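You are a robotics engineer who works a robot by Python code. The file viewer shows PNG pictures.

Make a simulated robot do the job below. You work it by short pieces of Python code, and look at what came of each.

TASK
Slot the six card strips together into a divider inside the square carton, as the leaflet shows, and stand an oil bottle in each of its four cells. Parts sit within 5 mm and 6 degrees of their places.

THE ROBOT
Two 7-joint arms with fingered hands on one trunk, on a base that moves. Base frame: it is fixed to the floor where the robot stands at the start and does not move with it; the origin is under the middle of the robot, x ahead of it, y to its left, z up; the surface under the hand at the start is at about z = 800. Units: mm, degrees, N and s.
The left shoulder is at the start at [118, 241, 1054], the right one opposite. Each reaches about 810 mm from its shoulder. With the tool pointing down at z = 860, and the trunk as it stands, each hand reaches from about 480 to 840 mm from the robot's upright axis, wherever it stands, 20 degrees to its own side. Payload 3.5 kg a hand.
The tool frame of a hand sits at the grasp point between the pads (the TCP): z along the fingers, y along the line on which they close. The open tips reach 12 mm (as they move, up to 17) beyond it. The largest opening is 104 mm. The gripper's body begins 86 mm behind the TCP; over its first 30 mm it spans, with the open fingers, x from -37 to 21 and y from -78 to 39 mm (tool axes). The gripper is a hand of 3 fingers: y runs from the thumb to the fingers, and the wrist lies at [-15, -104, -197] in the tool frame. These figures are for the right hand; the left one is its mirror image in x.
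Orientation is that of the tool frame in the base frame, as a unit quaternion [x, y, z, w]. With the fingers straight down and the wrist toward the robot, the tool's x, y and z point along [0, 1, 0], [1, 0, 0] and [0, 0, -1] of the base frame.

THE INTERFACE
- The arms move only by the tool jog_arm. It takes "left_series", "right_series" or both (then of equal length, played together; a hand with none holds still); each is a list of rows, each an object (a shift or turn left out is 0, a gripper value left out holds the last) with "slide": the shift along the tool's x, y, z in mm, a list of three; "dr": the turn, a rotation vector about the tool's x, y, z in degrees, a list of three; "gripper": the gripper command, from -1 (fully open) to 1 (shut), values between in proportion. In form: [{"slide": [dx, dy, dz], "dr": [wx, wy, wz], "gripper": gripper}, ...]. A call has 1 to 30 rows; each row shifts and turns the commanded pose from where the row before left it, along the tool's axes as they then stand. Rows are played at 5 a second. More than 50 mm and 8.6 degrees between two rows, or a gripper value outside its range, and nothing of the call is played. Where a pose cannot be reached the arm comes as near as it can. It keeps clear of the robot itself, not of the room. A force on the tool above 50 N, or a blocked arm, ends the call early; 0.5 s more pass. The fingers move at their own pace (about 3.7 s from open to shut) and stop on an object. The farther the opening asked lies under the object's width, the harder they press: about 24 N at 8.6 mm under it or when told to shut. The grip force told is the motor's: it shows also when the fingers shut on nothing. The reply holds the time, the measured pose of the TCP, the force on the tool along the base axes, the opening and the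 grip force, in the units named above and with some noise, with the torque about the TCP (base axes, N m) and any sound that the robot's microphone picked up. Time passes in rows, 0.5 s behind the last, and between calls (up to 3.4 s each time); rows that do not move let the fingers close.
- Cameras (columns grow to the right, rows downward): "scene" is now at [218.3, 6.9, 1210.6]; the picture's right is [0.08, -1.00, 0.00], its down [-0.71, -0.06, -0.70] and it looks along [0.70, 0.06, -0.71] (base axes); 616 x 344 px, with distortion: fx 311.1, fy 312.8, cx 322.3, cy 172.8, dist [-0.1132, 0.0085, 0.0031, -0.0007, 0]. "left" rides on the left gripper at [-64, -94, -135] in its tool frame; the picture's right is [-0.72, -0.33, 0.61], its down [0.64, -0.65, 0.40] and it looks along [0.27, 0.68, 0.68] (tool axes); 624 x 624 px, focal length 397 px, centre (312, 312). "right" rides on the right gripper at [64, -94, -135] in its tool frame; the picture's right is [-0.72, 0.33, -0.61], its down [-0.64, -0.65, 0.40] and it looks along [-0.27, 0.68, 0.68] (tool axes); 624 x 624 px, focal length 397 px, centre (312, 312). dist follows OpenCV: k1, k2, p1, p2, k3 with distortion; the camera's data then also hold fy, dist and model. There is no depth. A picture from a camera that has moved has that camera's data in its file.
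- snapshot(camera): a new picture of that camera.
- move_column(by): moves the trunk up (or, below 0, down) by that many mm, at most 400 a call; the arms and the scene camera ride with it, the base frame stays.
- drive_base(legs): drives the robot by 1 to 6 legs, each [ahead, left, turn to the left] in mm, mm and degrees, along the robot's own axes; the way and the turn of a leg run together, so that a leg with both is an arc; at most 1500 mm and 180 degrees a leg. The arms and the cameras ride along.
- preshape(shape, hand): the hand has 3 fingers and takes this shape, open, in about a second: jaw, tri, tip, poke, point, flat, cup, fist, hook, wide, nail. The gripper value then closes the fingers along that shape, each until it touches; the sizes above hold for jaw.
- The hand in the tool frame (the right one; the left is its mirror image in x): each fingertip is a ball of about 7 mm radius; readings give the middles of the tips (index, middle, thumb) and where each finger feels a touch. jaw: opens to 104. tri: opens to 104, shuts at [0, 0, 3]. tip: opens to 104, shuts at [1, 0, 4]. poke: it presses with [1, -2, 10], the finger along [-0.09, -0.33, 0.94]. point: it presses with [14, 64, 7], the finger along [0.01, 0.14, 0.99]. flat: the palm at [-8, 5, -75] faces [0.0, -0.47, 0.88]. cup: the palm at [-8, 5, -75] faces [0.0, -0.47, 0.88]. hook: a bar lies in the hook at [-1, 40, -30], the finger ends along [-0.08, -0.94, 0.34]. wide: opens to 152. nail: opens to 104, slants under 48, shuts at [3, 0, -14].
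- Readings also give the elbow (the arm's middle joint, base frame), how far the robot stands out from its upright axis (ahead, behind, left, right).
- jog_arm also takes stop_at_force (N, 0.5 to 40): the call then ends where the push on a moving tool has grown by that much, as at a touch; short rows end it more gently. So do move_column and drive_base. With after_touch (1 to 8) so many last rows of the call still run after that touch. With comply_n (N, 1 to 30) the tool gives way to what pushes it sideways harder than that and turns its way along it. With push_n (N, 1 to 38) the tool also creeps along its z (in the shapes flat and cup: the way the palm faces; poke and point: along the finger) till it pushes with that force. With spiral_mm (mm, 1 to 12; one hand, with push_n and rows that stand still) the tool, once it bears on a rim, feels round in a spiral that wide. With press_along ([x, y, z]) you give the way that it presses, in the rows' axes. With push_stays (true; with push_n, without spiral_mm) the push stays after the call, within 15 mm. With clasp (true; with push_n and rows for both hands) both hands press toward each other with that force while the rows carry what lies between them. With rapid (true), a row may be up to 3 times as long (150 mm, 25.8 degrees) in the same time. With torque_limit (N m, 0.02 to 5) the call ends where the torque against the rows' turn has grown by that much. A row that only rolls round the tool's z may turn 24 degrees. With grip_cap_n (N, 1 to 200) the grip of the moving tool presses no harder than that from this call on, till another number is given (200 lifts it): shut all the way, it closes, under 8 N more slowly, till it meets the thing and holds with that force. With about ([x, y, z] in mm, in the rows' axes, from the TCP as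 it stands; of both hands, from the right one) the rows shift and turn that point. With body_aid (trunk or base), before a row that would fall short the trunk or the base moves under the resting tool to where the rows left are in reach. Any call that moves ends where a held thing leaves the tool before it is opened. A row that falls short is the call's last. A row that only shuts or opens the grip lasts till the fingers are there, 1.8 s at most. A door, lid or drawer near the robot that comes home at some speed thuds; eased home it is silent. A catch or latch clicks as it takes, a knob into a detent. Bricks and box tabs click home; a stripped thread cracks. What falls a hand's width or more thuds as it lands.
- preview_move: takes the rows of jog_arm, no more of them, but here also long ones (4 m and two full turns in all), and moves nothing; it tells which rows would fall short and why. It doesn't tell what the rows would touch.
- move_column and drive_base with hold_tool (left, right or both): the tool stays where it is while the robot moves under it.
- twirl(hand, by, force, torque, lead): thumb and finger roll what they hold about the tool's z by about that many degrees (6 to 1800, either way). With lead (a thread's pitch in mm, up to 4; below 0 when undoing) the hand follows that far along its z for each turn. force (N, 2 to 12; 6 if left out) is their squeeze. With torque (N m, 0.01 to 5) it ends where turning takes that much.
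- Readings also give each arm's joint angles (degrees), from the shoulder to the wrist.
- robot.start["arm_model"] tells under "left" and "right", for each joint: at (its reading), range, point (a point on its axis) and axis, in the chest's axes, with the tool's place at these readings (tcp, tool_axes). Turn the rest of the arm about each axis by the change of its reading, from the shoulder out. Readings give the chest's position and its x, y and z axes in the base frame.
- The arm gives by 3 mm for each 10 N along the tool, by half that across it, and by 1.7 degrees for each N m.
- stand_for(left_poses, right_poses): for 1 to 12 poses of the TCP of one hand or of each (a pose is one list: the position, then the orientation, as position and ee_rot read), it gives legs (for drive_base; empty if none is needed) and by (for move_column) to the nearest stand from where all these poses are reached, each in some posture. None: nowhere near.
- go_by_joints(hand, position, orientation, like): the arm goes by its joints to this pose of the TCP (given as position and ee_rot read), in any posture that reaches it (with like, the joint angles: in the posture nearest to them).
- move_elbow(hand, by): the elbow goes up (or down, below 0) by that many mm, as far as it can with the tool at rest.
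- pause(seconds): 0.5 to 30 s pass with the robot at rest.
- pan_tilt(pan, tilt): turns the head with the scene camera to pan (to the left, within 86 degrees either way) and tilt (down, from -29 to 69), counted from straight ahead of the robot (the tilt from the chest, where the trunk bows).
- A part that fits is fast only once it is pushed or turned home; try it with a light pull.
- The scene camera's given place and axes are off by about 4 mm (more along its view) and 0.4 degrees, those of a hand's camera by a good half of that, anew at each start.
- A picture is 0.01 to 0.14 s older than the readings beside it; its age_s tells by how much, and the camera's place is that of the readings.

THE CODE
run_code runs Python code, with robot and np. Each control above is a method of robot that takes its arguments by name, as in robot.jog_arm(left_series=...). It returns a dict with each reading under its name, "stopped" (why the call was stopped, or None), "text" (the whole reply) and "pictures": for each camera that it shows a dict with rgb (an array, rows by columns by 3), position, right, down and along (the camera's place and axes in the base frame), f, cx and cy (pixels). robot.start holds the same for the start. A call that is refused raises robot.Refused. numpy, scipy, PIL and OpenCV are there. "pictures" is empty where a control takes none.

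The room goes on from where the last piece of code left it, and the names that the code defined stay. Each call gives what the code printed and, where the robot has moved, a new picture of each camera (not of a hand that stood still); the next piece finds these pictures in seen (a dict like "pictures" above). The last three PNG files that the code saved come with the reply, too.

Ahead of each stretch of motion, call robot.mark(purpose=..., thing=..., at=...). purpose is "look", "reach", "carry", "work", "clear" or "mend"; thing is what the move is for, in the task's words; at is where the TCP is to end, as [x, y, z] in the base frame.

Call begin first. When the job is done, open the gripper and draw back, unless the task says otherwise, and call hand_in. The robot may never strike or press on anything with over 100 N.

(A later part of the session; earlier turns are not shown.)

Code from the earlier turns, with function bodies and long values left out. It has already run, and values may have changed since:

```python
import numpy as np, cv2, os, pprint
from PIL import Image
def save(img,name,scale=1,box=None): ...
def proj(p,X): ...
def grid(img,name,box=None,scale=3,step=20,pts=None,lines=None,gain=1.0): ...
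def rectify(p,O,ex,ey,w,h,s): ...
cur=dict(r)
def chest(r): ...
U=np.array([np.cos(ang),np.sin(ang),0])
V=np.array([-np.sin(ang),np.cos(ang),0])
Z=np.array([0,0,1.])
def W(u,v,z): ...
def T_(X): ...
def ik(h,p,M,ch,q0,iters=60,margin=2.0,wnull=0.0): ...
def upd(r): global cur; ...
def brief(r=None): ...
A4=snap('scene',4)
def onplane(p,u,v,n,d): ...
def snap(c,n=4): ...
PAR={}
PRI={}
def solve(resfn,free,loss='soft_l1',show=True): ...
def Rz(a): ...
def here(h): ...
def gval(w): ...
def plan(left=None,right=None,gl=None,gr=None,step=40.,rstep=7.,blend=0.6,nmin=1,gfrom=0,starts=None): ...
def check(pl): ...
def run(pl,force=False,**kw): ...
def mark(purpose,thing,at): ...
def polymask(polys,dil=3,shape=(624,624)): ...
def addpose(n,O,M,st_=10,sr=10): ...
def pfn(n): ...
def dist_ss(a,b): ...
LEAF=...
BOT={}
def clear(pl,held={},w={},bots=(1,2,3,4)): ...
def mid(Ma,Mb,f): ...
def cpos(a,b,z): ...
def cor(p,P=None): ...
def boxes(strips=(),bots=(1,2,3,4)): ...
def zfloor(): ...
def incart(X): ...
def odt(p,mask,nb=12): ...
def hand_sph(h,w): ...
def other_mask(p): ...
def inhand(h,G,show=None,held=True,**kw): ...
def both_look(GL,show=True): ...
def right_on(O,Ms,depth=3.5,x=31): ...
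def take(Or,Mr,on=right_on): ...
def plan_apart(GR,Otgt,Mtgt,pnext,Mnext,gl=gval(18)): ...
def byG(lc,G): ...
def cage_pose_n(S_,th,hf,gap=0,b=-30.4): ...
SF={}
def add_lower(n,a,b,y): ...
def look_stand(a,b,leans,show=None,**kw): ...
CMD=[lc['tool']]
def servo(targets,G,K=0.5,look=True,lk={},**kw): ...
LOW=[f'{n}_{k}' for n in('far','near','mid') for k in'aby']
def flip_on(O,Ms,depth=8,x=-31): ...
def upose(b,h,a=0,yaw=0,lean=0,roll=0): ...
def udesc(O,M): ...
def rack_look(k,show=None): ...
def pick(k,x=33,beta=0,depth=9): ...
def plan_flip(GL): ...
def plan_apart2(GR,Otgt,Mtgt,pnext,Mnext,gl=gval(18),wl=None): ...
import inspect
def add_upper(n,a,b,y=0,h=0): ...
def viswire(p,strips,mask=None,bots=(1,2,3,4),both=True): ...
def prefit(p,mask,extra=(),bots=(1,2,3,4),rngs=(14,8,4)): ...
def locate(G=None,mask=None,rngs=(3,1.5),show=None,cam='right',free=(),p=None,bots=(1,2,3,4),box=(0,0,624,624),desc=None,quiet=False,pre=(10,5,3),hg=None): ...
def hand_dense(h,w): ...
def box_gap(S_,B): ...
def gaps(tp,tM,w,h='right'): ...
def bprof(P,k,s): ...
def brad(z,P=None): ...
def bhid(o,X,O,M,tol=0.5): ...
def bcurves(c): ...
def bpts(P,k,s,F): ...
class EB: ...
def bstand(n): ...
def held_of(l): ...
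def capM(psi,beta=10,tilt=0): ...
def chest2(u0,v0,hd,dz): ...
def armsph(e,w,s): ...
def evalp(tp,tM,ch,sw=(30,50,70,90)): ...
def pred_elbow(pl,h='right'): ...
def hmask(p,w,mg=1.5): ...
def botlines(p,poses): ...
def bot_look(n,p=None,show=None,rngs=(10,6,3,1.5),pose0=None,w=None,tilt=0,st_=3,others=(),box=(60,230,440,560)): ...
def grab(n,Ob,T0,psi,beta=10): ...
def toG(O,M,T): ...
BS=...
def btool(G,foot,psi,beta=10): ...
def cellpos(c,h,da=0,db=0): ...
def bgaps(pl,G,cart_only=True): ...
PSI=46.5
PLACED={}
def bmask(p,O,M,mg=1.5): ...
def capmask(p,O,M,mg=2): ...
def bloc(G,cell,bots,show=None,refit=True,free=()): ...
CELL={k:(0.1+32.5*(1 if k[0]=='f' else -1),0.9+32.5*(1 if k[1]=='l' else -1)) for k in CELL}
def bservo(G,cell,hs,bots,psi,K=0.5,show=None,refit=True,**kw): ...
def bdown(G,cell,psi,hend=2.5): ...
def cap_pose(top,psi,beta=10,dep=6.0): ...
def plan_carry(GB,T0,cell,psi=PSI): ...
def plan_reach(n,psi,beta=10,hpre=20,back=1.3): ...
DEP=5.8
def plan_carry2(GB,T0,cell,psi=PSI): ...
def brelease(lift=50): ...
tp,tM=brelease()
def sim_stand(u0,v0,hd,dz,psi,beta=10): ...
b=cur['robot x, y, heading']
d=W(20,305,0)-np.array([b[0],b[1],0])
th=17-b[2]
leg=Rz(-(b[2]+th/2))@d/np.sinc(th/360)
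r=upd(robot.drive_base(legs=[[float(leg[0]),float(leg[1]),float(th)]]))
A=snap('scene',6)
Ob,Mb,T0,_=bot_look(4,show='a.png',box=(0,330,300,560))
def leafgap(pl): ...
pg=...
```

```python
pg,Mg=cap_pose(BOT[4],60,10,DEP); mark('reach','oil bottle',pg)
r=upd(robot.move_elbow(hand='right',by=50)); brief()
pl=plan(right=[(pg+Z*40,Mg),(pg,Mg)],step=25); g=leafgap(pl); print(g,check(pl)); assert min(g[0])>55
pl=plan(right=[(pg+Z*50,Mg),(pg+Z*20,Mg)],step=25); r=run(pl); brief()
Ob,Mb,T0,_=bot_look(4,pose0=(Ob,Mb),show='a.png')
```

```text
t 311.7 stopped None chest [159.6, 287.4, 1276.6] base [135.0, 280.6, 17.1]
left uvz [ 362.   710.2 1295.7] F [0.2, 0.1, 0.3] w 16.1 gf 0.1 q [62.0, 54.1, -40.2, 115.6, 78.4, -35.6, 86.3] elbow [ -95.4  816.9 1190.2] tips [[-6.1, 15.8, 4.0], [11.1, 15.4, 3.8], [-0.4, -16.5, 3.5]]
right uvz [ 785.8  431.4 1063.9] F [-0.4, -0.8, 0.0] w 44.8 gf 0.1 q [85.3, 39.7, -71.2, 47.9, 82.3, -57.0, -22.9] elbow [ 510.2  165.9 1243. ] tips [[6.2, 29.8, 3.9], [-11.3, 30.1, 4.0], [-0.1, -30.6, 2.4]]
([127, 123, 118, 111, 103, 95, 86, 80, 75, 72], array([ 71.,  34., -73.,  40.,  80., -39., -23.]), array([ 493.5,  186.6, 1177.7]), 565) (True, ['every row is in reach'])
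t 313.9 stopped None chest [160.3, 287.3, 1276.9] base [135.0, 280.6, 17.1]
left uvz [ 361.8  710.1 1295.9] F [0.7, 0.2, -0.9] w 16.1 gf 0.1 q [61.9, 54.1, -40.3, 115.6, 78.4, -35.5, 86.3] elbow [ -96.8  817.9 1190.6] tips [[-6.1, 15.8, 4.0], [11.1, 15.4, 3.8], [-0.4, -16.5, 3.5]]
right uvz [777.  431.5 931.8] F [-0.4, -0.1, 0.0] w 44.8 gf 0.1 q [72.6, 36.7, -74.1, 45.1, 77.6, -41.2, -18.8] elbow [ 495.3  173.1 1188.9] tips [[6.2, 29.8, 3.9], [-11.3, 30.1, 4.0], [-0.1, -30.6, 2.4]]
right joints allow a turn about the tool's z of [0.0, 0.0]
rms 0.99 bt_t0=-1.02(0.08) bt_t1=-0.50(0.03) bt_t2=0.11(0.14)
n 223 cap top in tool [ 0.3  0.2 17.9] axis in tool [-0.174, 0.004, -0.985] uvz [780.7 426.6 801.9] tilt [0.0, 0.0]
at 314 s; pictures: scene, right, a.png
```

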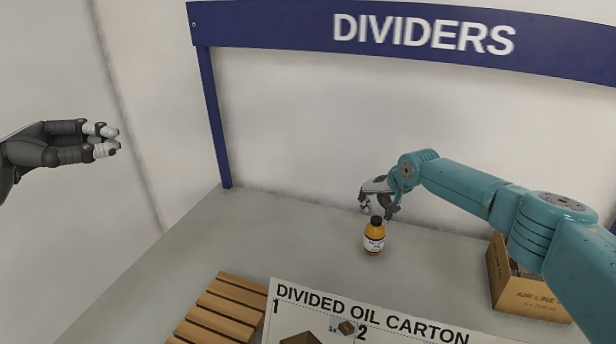

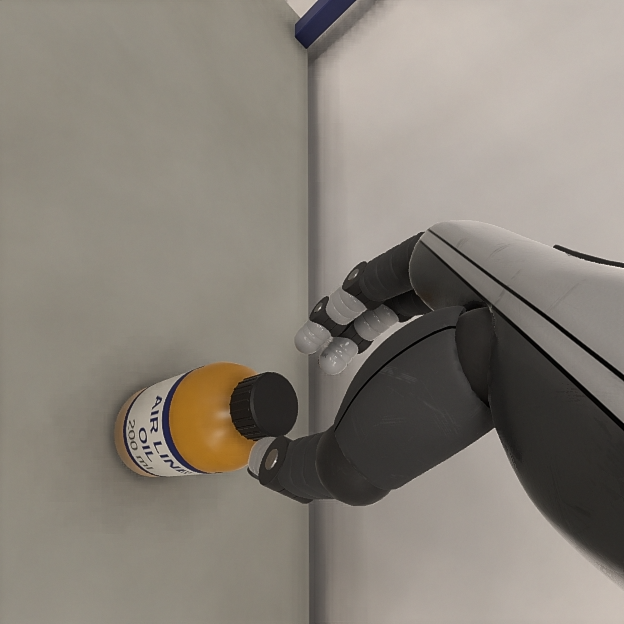

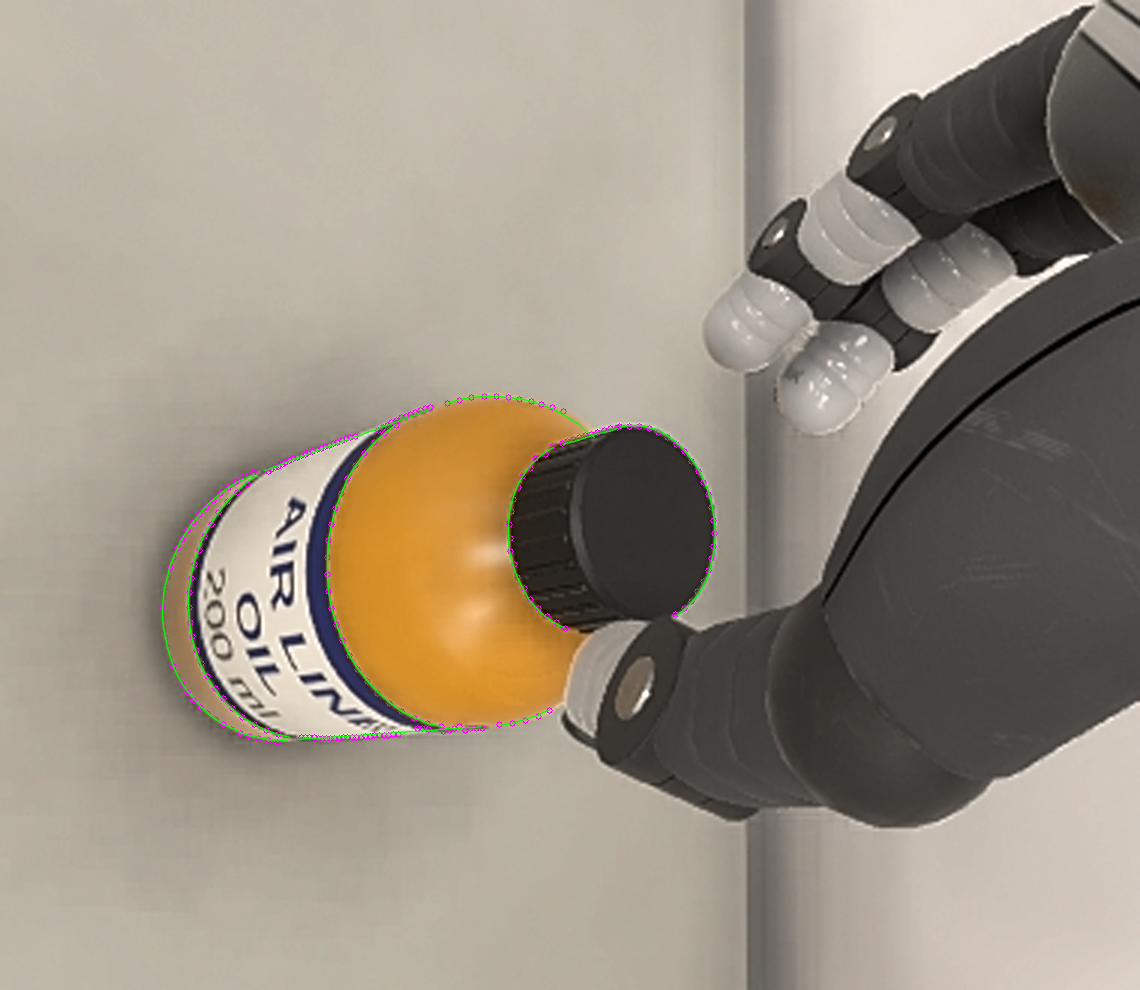

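```python
Ob,Mb,T0=grab(4,Ob,T0,60)
assert len(cur.get('right_touch',[]))>=3 and None not in cur['right_touch'] and cur['right_grasp_force']>6
CELL['nl']=(-31.5,33.9)
GB=toG(Ob,Mb,T0); pl=plan_carry2(GB,T0,'nl')
clear(pl,held={'right':(*GB,BS)},bots=()); print(bgaps(pl,GB)); ok=check(pl); print(ok,leafgap(pl))
pl2=plan(right=pl[1]['right'][::3]+[btool(GB,cellpos('nl',127),PSI),btool(GB,cellpos('nl',0),PSI)],blend=0); ok2=check(pl2); print(ok2,leafgap(pl2)[1:])
assert min(bgaps(pl,GB))>12 and ok[0] and ok2[0] and min(leafgap(pl)[0])>50
mark('carry','oil bottle',btool(GB,cellpos('nl',2),PSI)[0]); r=run(pl); print(cur['right_contact_force'],cur.get('right_touch'))
lb=bloc(GB,'nl',(),'c.png',free=LOW); GB=lb['GB']; CMD[0]=lb['tool']
```

```text
rms 0.96 bt_t0=0.14(0.08) bt_t1=1.06(0.03) bt_t2=0.09(0.16)
n 201 cap top in tool [-2.1 -2.9 -3.9] axis in tool [-0.166, -0.004, -0.986] uvz [780.4 427.6 801.9] tilt [0.0, 0.0]
trim [ 0.4 -1.5 -1.3]
23.0 9.8 [[4.9, 11.6, 3.5], [-8.8, 10.7, 2.3], [0.1, -16.5, 3.3]] [1.0, -0.1, 0.5] [[6.0, 16.6, 4.1], [-11.6, 14.9, 4.1], [-0.3, -23.5, 3.3]]
rms 0.74 bt_t0=0.08(0.15) bt_t1=-0.86(0.05) bt_t2=0.29(0.21) bt_r0=-0.19(0.04) bt_r1=-0.14(0.06)
n 188 cap top in tool [-1.9 -2.5 -5.4] axis in tool [-0.162, -0.006, -0.987] uvz [781.2 426.6 802.2] tilt [-0.2, 0.13]
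20 rows {'rightobj-carton': (29, 16)}
[285.3, 284.7, 281.8, 270.4, 250.2, 226.2, 201.5, 176.9, 153.1, 129.9, 105.9, 80.8, 56.6, 37.4, 31.6, 31.0, 29.2, 29.1, 21.5, 17.4]
(True, ['every row is in reach']) ([75, 81, 89, 98, 105, 110, 117, 126, 135, 145, 154, 162, 171, 180, 189, 195, 201, 203, 204, 204], array([ 70.,  98., -77.,  85., 103., -42., -29.]), array([ 388.4,  -95.5, 1287. ]), 468)
(True, ['every row is in reach']) (array([ 62.,  89., -91.,  76., 119., -22., -44.]), array([ 417.9,  -70.5, 1256.8]), 494)
[-0.7, 1.0, -2.2] [[3.7, 12.4, 4.3], [-7.8, 11.0, 3.0], [-0.3, -17.0, 3.3]]
rms 0.93 bt_t0=-0.13(0.16) bt_t1=0.28(0.06) bt_t2=-0.02(0.22) bt_r0=-1.71(0.05) bt_r1=-0.54(0.07)
n 197 cap top in tool [-1.4 -2.3 -5.5] axis in tool [-0.133, 0.005, -0.991] uvz [733.8  49.9 930.4] tilt [-1.06, 1.55]
fit [(216, 0.18), (82, 0.23), (98, 0.2), (176, 0.2), (131, 0.15)] nuis [-1.36, -0.19, -1.1, 0.01, 0.05, 0.07] {'far_a': 67.38, 'far_b': 1.24, 'far_y': -0.17, 'near_a': -63.86, 'near_b': 1.24, 'near_y': -0.22, 'mid_a': 0.93, 'mid_b': 1.25, 'mid_y': -0.09} TCP [-30.57, 36.28, 234.67]
FOOT off [1.81, -2.62, 126.34] TOP off [-0.32, 0.36, 240.28]
at 322 s; pictures: scene, right, b.png, a.png, c.png
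```

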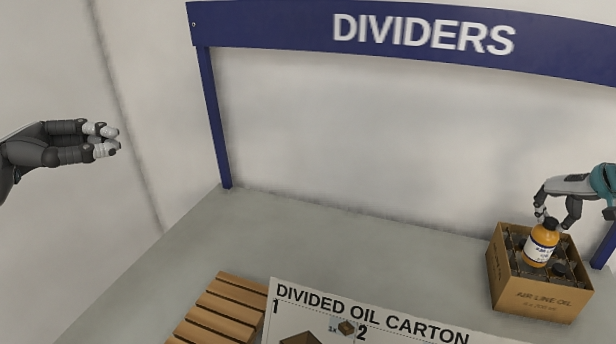

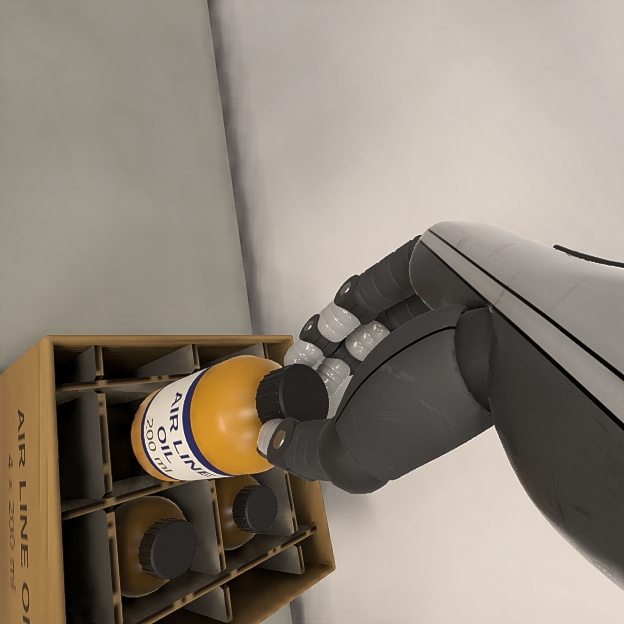

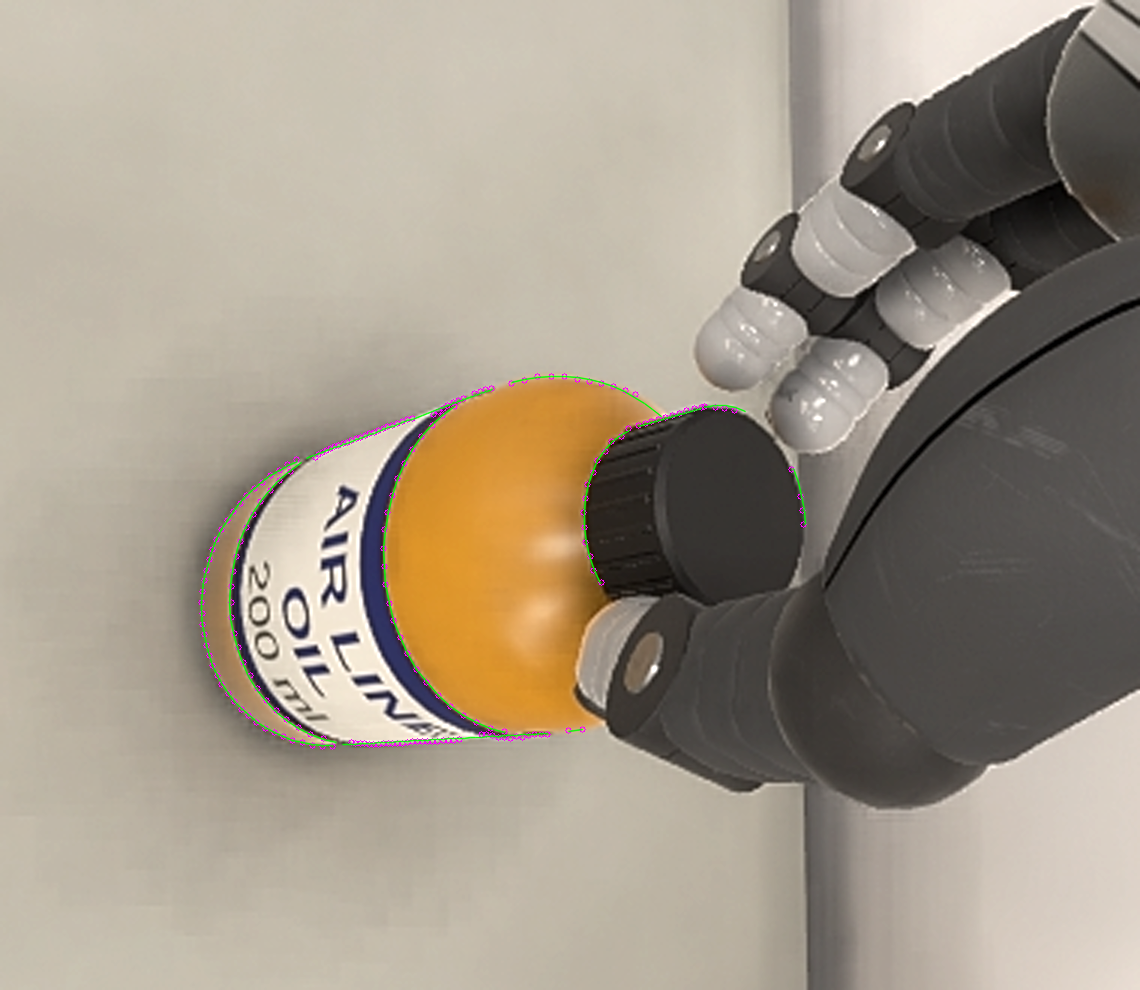

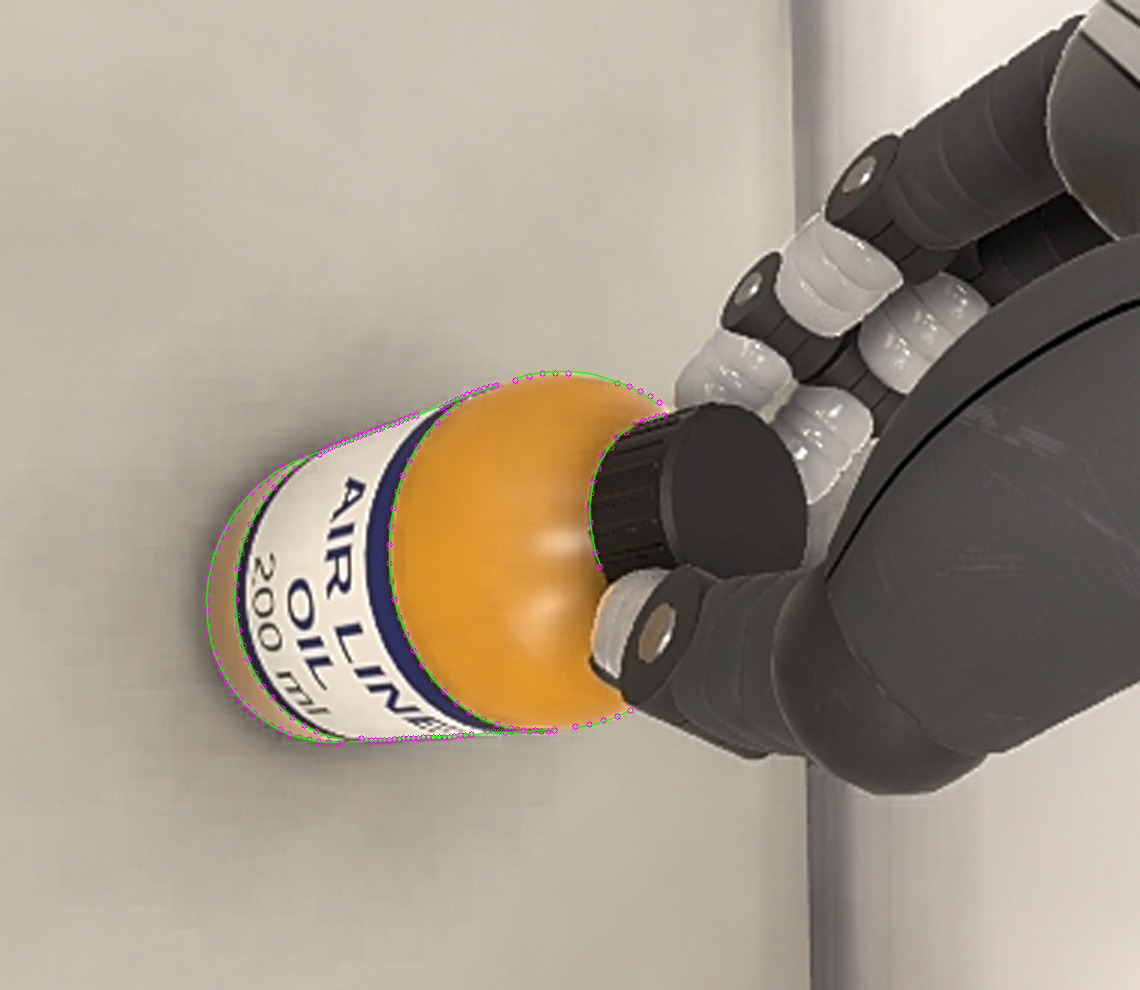

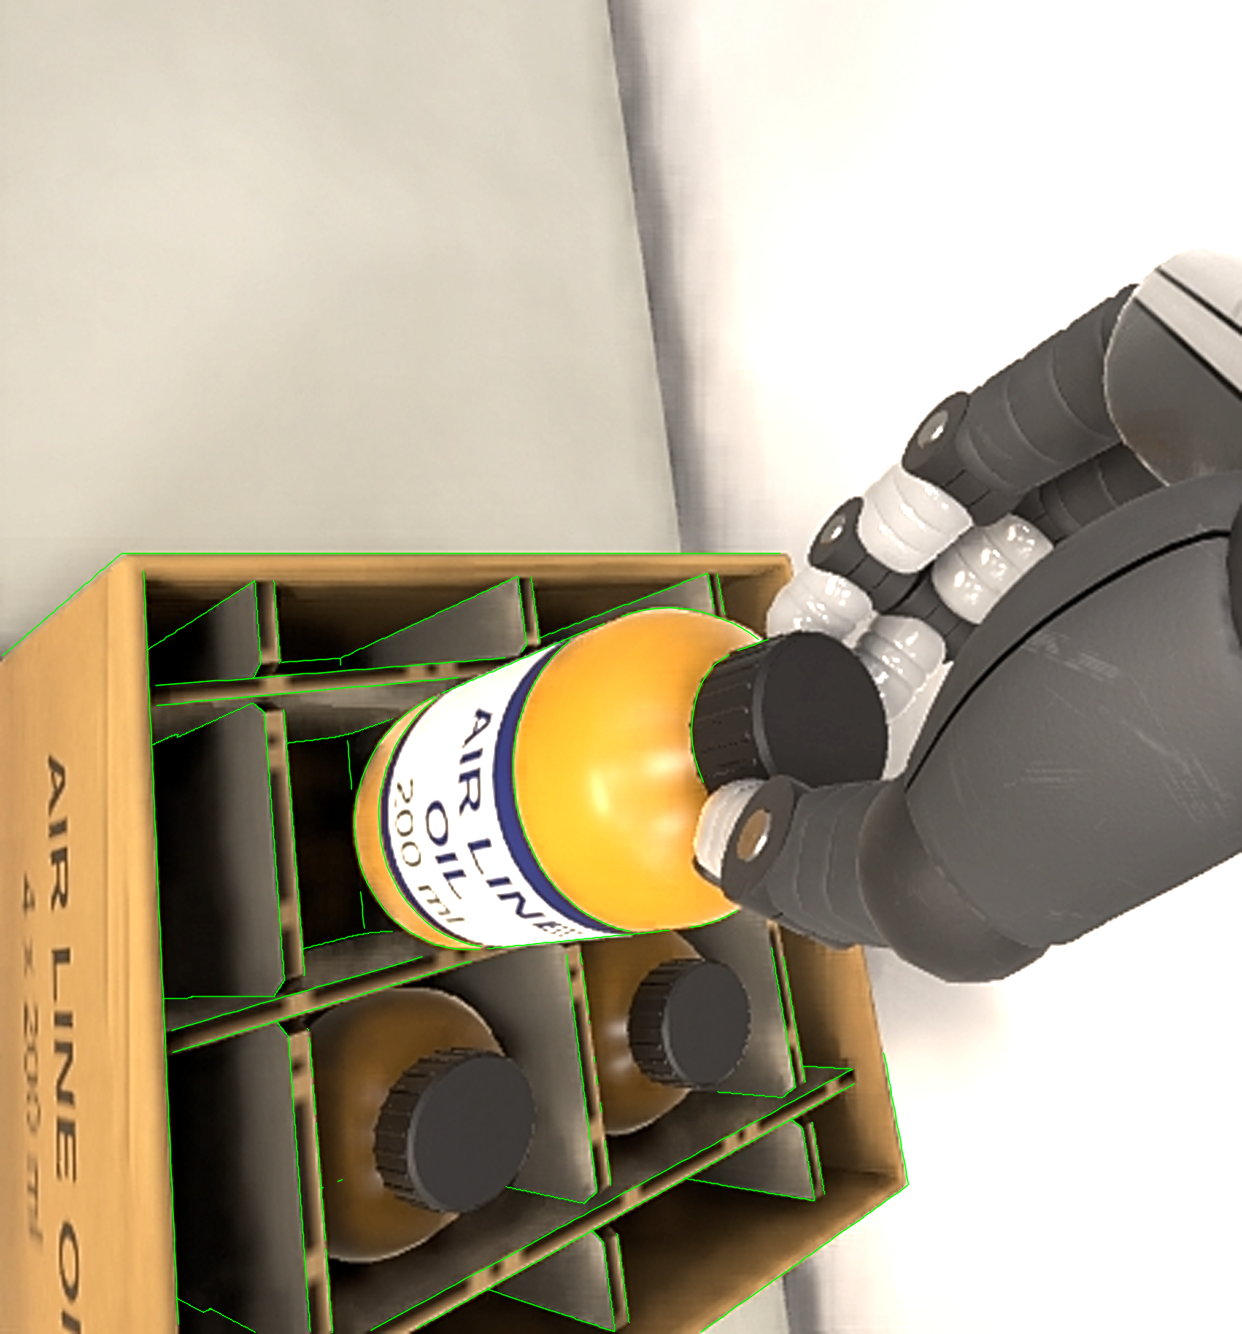

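```python
CELL['nl']=(-31.5,33.7)
lb=bservo(GB,'nl',(116,95),(),PSI,show='a.png',step=5,rstep=1,stop_at_force=2.5)
if not cur['stopped'] and np.abs(lb['f'][:2]).max()<3 and lb['f'][2]<99:
    GB=lb['GB']; CELL['nl']=(-31.9,33.3); r=bdown(GB,'nl',PSI,hend=2.5)
    lb=bloc(GB,'nl',(),'b.png',refit=False,free=LOW)
```

```text
rms 0.99 bt_t0=-0.04(0.18) bt_t1=-0.33(0.06) bt_t2=-0.05(0.24) bt_r0=0.90(0.05) bt_r1=0.01(0.09)
n 176 cap top in tool [-1.7 -2.6 -5.4] axis in tool [-0.145, -0.004, -0.989] uvz [729.1  55.5 901.3] tilt [-0.07, -0.64]
fit [(285, 0.2), (81, 0.19), (66, 0.19), (162, 0.19), (142, 0.15)] nuis [0.24, 1.84, -0.37, 0.09, -0.07, 0.08] {} TCP [-31.89, 36.41, 205.56]
FOOT off [-1.51, 1.62, 97.11] TOP off [-1.53, 0.12, 211.1]
F [-0.8, 0.4, -1.9] [[3.4, 11.9, 4.1], [-8.7, 9.3, 2.3], [-0.2, -17.3, 3.5]]
[0.5, 0.0, -2.7] [[4.1, 12.4, 4.0], [-9.1, 9.5, 4.3], [-0.4, -17.0, 3.2]]
fit [(273, 0.21), (67, 0.3), (49, 0.12), (145, 0.16), (93, 0.11)] nuis [-0.93, 0.61, -0.97, 0.04, -0.09, 0.07] {'far_a': 66.48, 'far_b': 1.28, 'far_y': 0.33, 'near_a': -63.86, 'near_b': 1.39, 'near_y': -0.18, 'mid_a': 0.99, 'mid_b': 1.29, 'mid_y': -0.12} TCP [-31.76, 35.1, 112.1]
FOOT off [-1.77, -0.46, 3.67] TOP off [-0.96, -0.74, 117.67]
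at 329 s; pictures: scene, right, a.png, b.png
```

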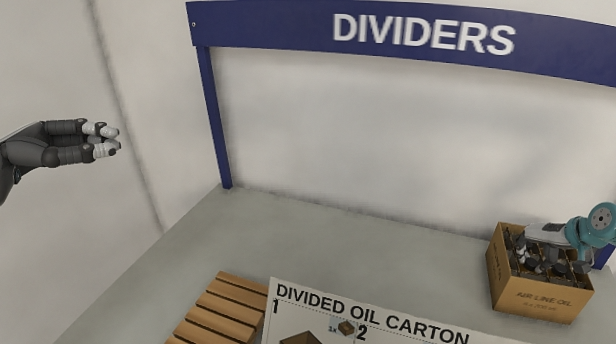

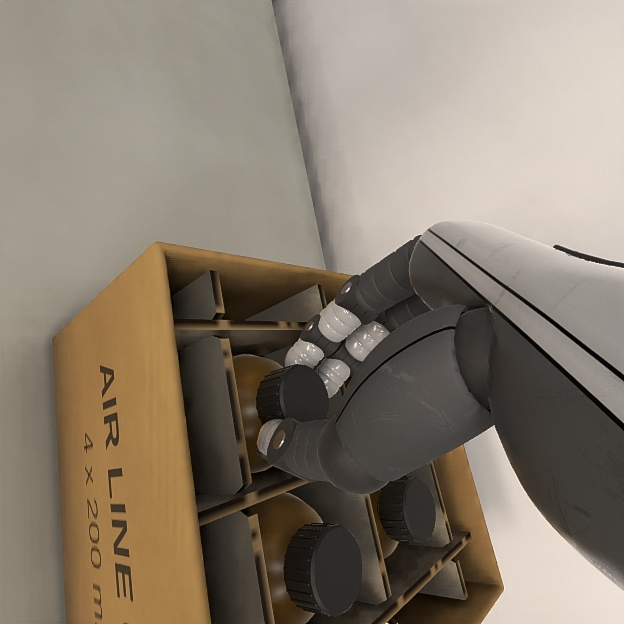

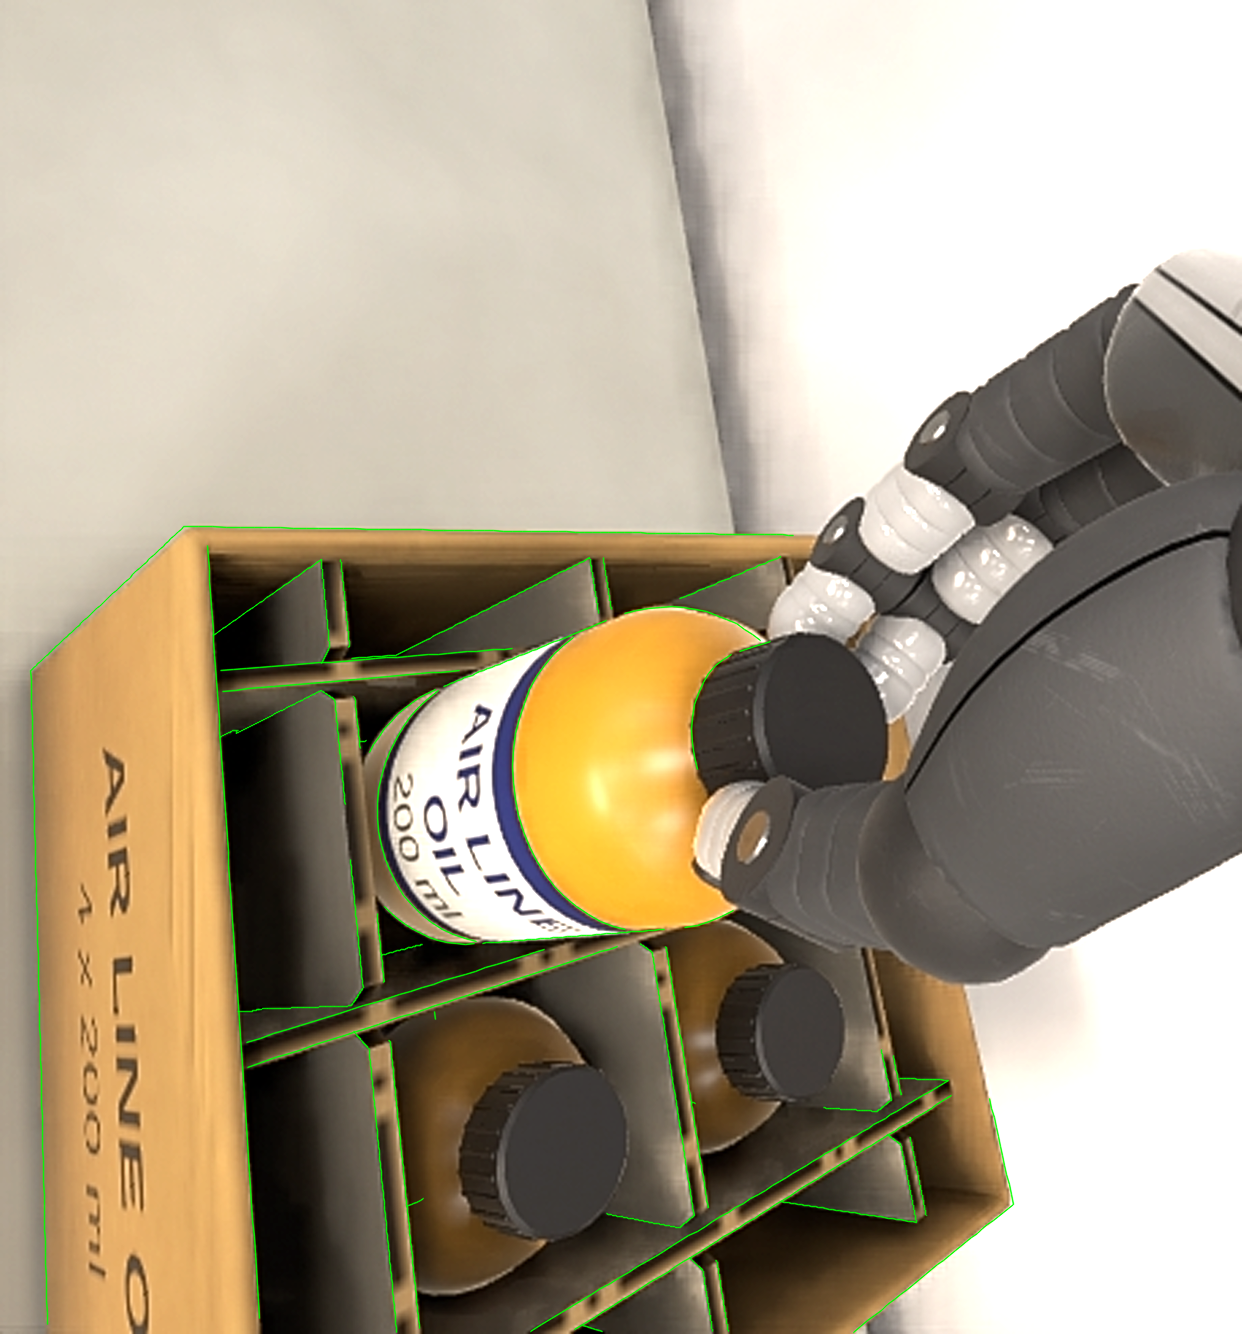

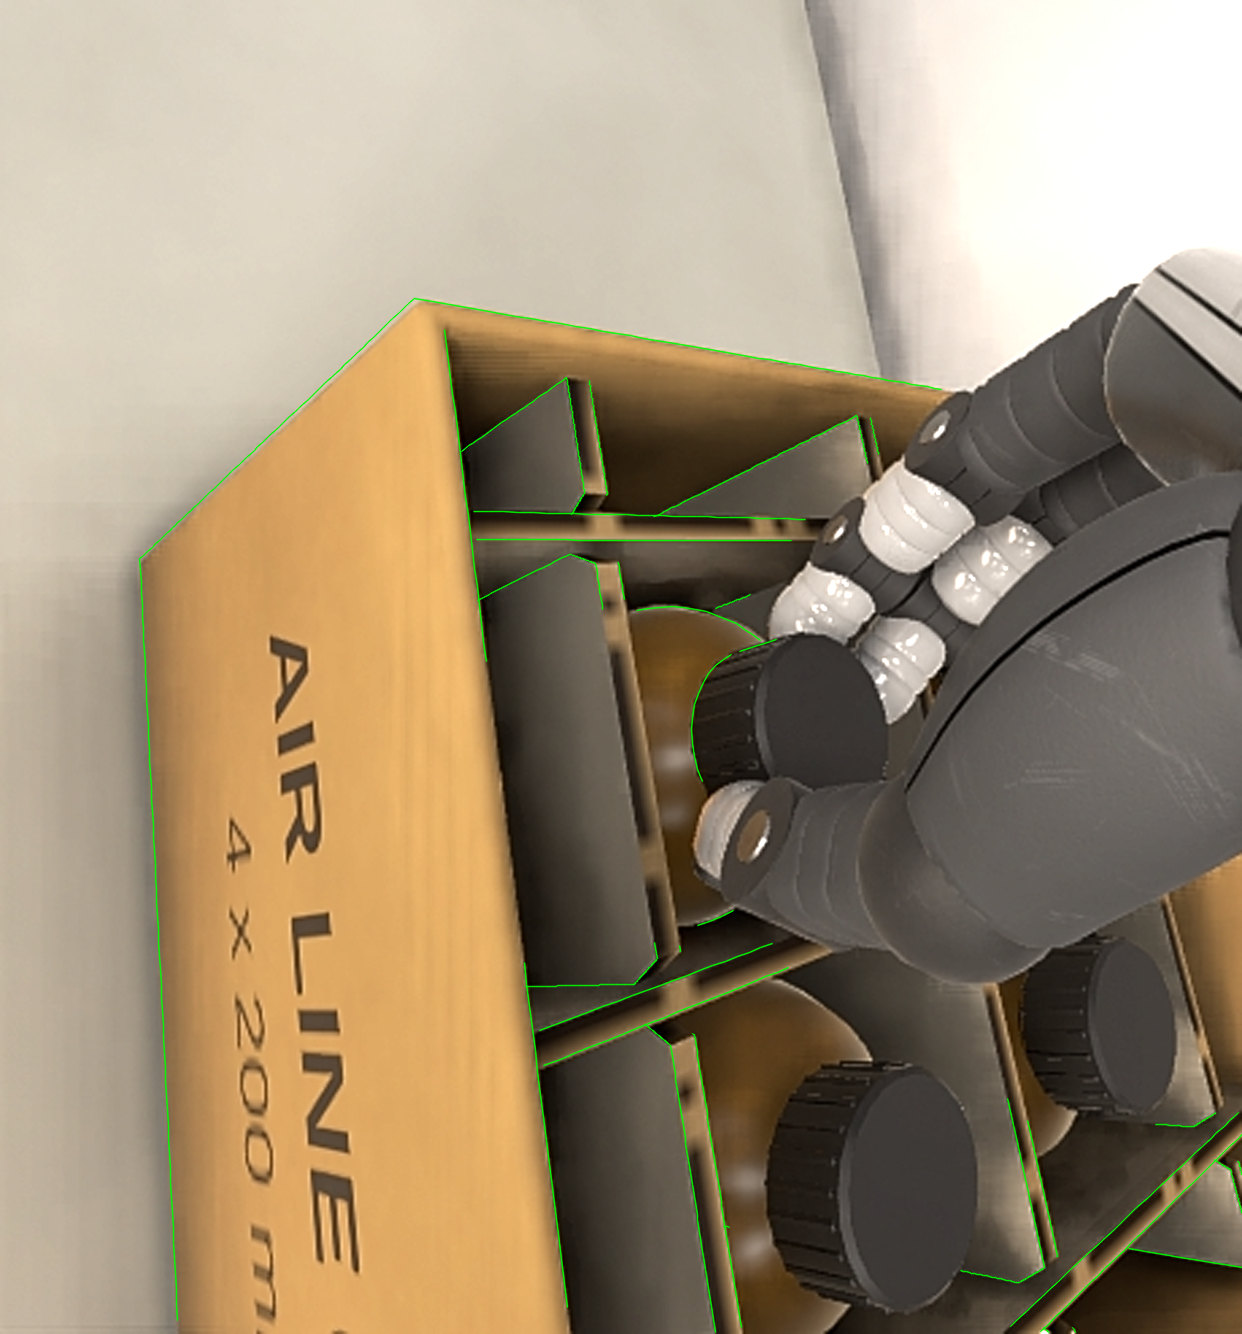

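```python
tp,tM=brelease(150)
PLACED['nl']=(cellpos('nl',0,-1.3,-0.6),np.eye(3))
pe=cpos(-55,-35,zfloor()+265); Tl=here('left'); mark('clear','oil bottle',pe)
pl=plan(right=[(tp+Z*60,tM),(pe,tM)],left=[Tl],gr=-1,gl=-1,gfrom=0.25,step=22,blend=0.7,starts={'right':(tp,tM),'left':Tl}); clear(pl,bots=(),w={'left':104,'right':30})
r=run(pl); brief(); print(r['text'][-200:])
Pf=snap('right',8); save(np.clip(Pf['rgbf']*1.3,0,255).astype(np.uint8),'a.png',3.2,(0,200,380,624))
```

```text
open 29.2 0.0 None [-1.3, 0.6, 0.7]
12 rows {'right-carton': (21, 0)}
t 333.3 stopped None chest [160.3, 286.7, 1277.8] base [135.0, 280.6, 17.1]
left uvz [ 361.9  710.  1295.9] F [0.0, 0.3, -0.3] w 103.2 gf 0.1 q [62.0, 54.1, -40.2, 115.6, 78.4, -35.6, 86.3] elbow [ -95.4  816.1 1191.1] tips [[-5.9, 55.7, 3.7], [10.5, 58.6, 3.8], [0.2, -60.3, 1.5]]
right uvz [ 706.8  -13.3 1068.5] F [-0.8, 0.7, -0.1] w 96.3 gf 0.2 q [72.8, 106.6, -78.3, 82.1, 115.3, -47.9, -43.5] elbow [ 352.5 -116.  1302.5] tips [[6.0, 57.6, 2.5], [-10.8, 58.5, 4.0], [-0.2, -60.0, 1.4]]
left joints allow a turn about the tool's z of [20.0, -150.0]
right joints allow a turn about the tool's z of [20.0, -70.0]
1]
stands out: [588.0, 240.0, 551.0, 729.0]
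chest position: [160.3, 286.7, 1277.8]
chest axes: [[0.9537, 0.2906, -0.078], [-0.2915, 0.9566, 0.0], [0.0746, 0.0227, 0.997]]
head pan, tilt: [-20.0, 32.0]
at 336 s; pictures: scene, right, left, a.png
```

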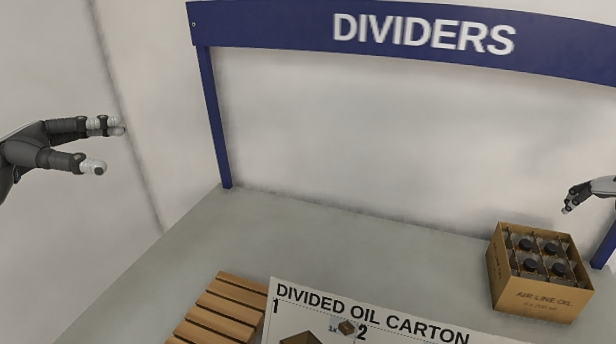

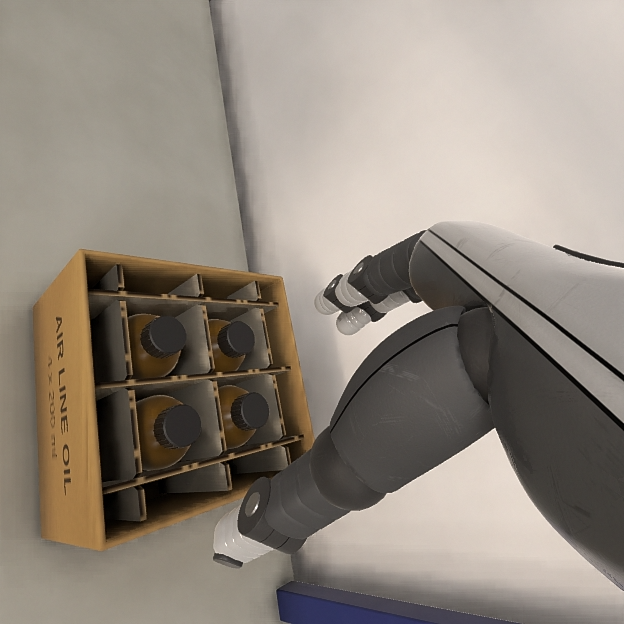

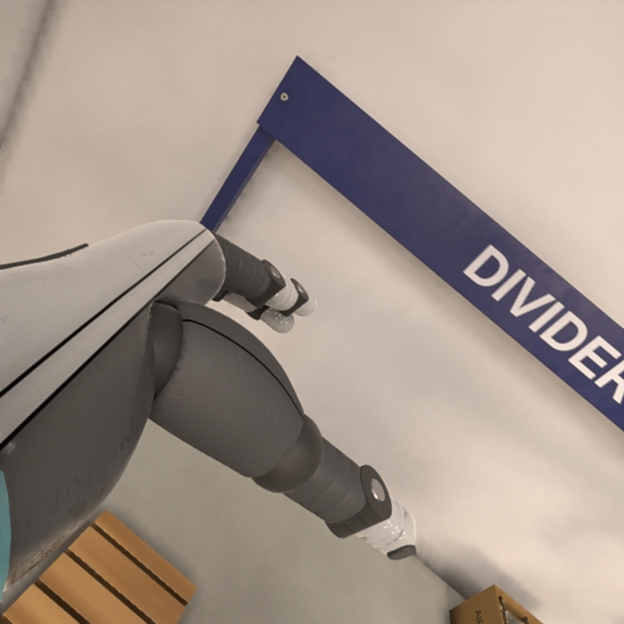

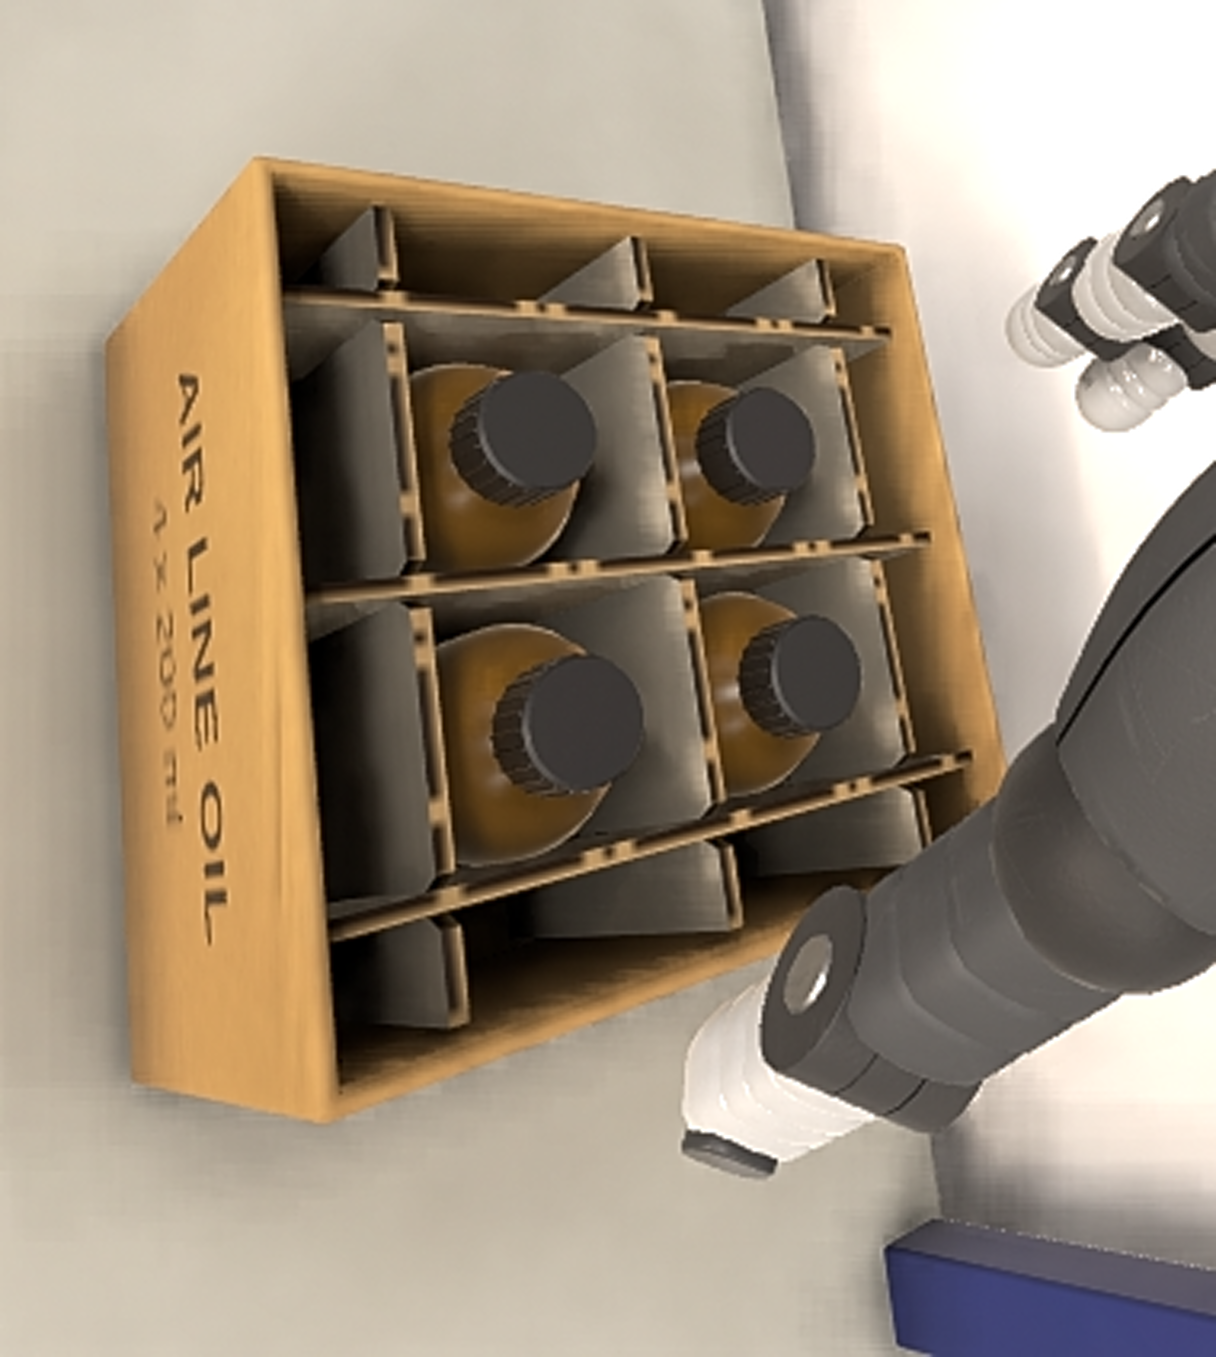

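```python
m=polymask([np.array([(205,570),(212,520),(250,475),(315,435),(335,400),(335,340),(305,300),(420,215),(624,215),(624,624),(300,570)],float)])
m0=m.copy()
for o in PLACED.values(): m|=capmask(Pf,*o)
PAR.update(xm_b=1.3,xl_b=66.3,xr_b=-63.7,xm_a=1,xl_a=1,xr_a=1)
lc=locate(p=Pf,mask=m,bots=(),free=LOW); B=boxes(list(lc['SP'].values()),()); LL=[]
for c,(O,M) in PLACED.items():
    addpose('bt',O,M,3,1); PRI['bt_t2']=(0,1.0)
    for rg in(4,2.5,1.5):
        e=EB(Pf,pfn('bt'),B,rg,m0,kinds=(2,3)); solve(e.res,['bt_t0','bt_t1'],loss='cauchy',show=False)
    f=incart(pfn('bt')(PAR)[0]); print(c,'off nominal',np.round(f[:2]-np.sign(f[:2])*32.5,1),'n',len(e.px),'median px',round(float(np.median(np.abs(e.res(PAR)))*e.sig),2)); LL+=e.lines
grid(Pf['rgb'],'a.png',(20,235,330,565),4.2,0,lines=viswire(Pf,list(lc['SP'].values()),m,())+LL,gain=1.4)
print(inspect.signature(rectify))
def leaf_view(p,sc=3):
    o=W(417,542,1065); ex=-V; ey=W(270,0,800)-W(417,0,1065); Lh=np.linalg.norm(ey); ey=ey/Lh
    xs,ys=np.meshgrid(np.arange(0,425,1/sc),np.arange(0,Lh,1/sc)); uv=proj(cor(dict(p,cam='scene')),o+xs.reshape(-1,1)*ex+ys.reshape(-1,1)*ey).astype(np.float32)
    return cv2.remap(p['rgb'],uv[:,0].reshape(xs.shape),uv[:,1].reshape(xs.shape),cv2.INTER_CUBIC)
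Image.fromarray(leaf_view(A4)).save('b.png')
A=snap('scene',6); print(proj(cor(A),[W(417,542,1065)])); save(A['rgb'],'c.png',2.2)
```

```text
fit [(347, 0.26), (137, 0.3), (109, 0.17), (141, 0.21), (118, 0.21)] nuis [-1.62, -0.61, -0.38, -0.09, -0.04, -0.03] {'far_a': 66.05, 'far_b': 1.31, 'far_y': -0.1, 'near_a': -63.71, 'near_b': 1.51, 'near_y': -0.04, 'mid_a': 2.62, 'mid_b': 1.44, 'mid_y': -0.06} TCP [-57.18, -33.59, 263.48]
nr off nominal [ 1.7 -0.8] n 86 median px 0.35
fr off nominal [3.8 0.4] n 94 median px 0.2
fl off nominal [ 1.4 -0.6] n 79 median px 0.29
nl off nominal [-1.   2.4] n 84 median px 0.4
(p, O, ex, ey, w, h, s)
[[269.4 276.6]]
at 339 s; pictures: a.png, b.png, c.png
```

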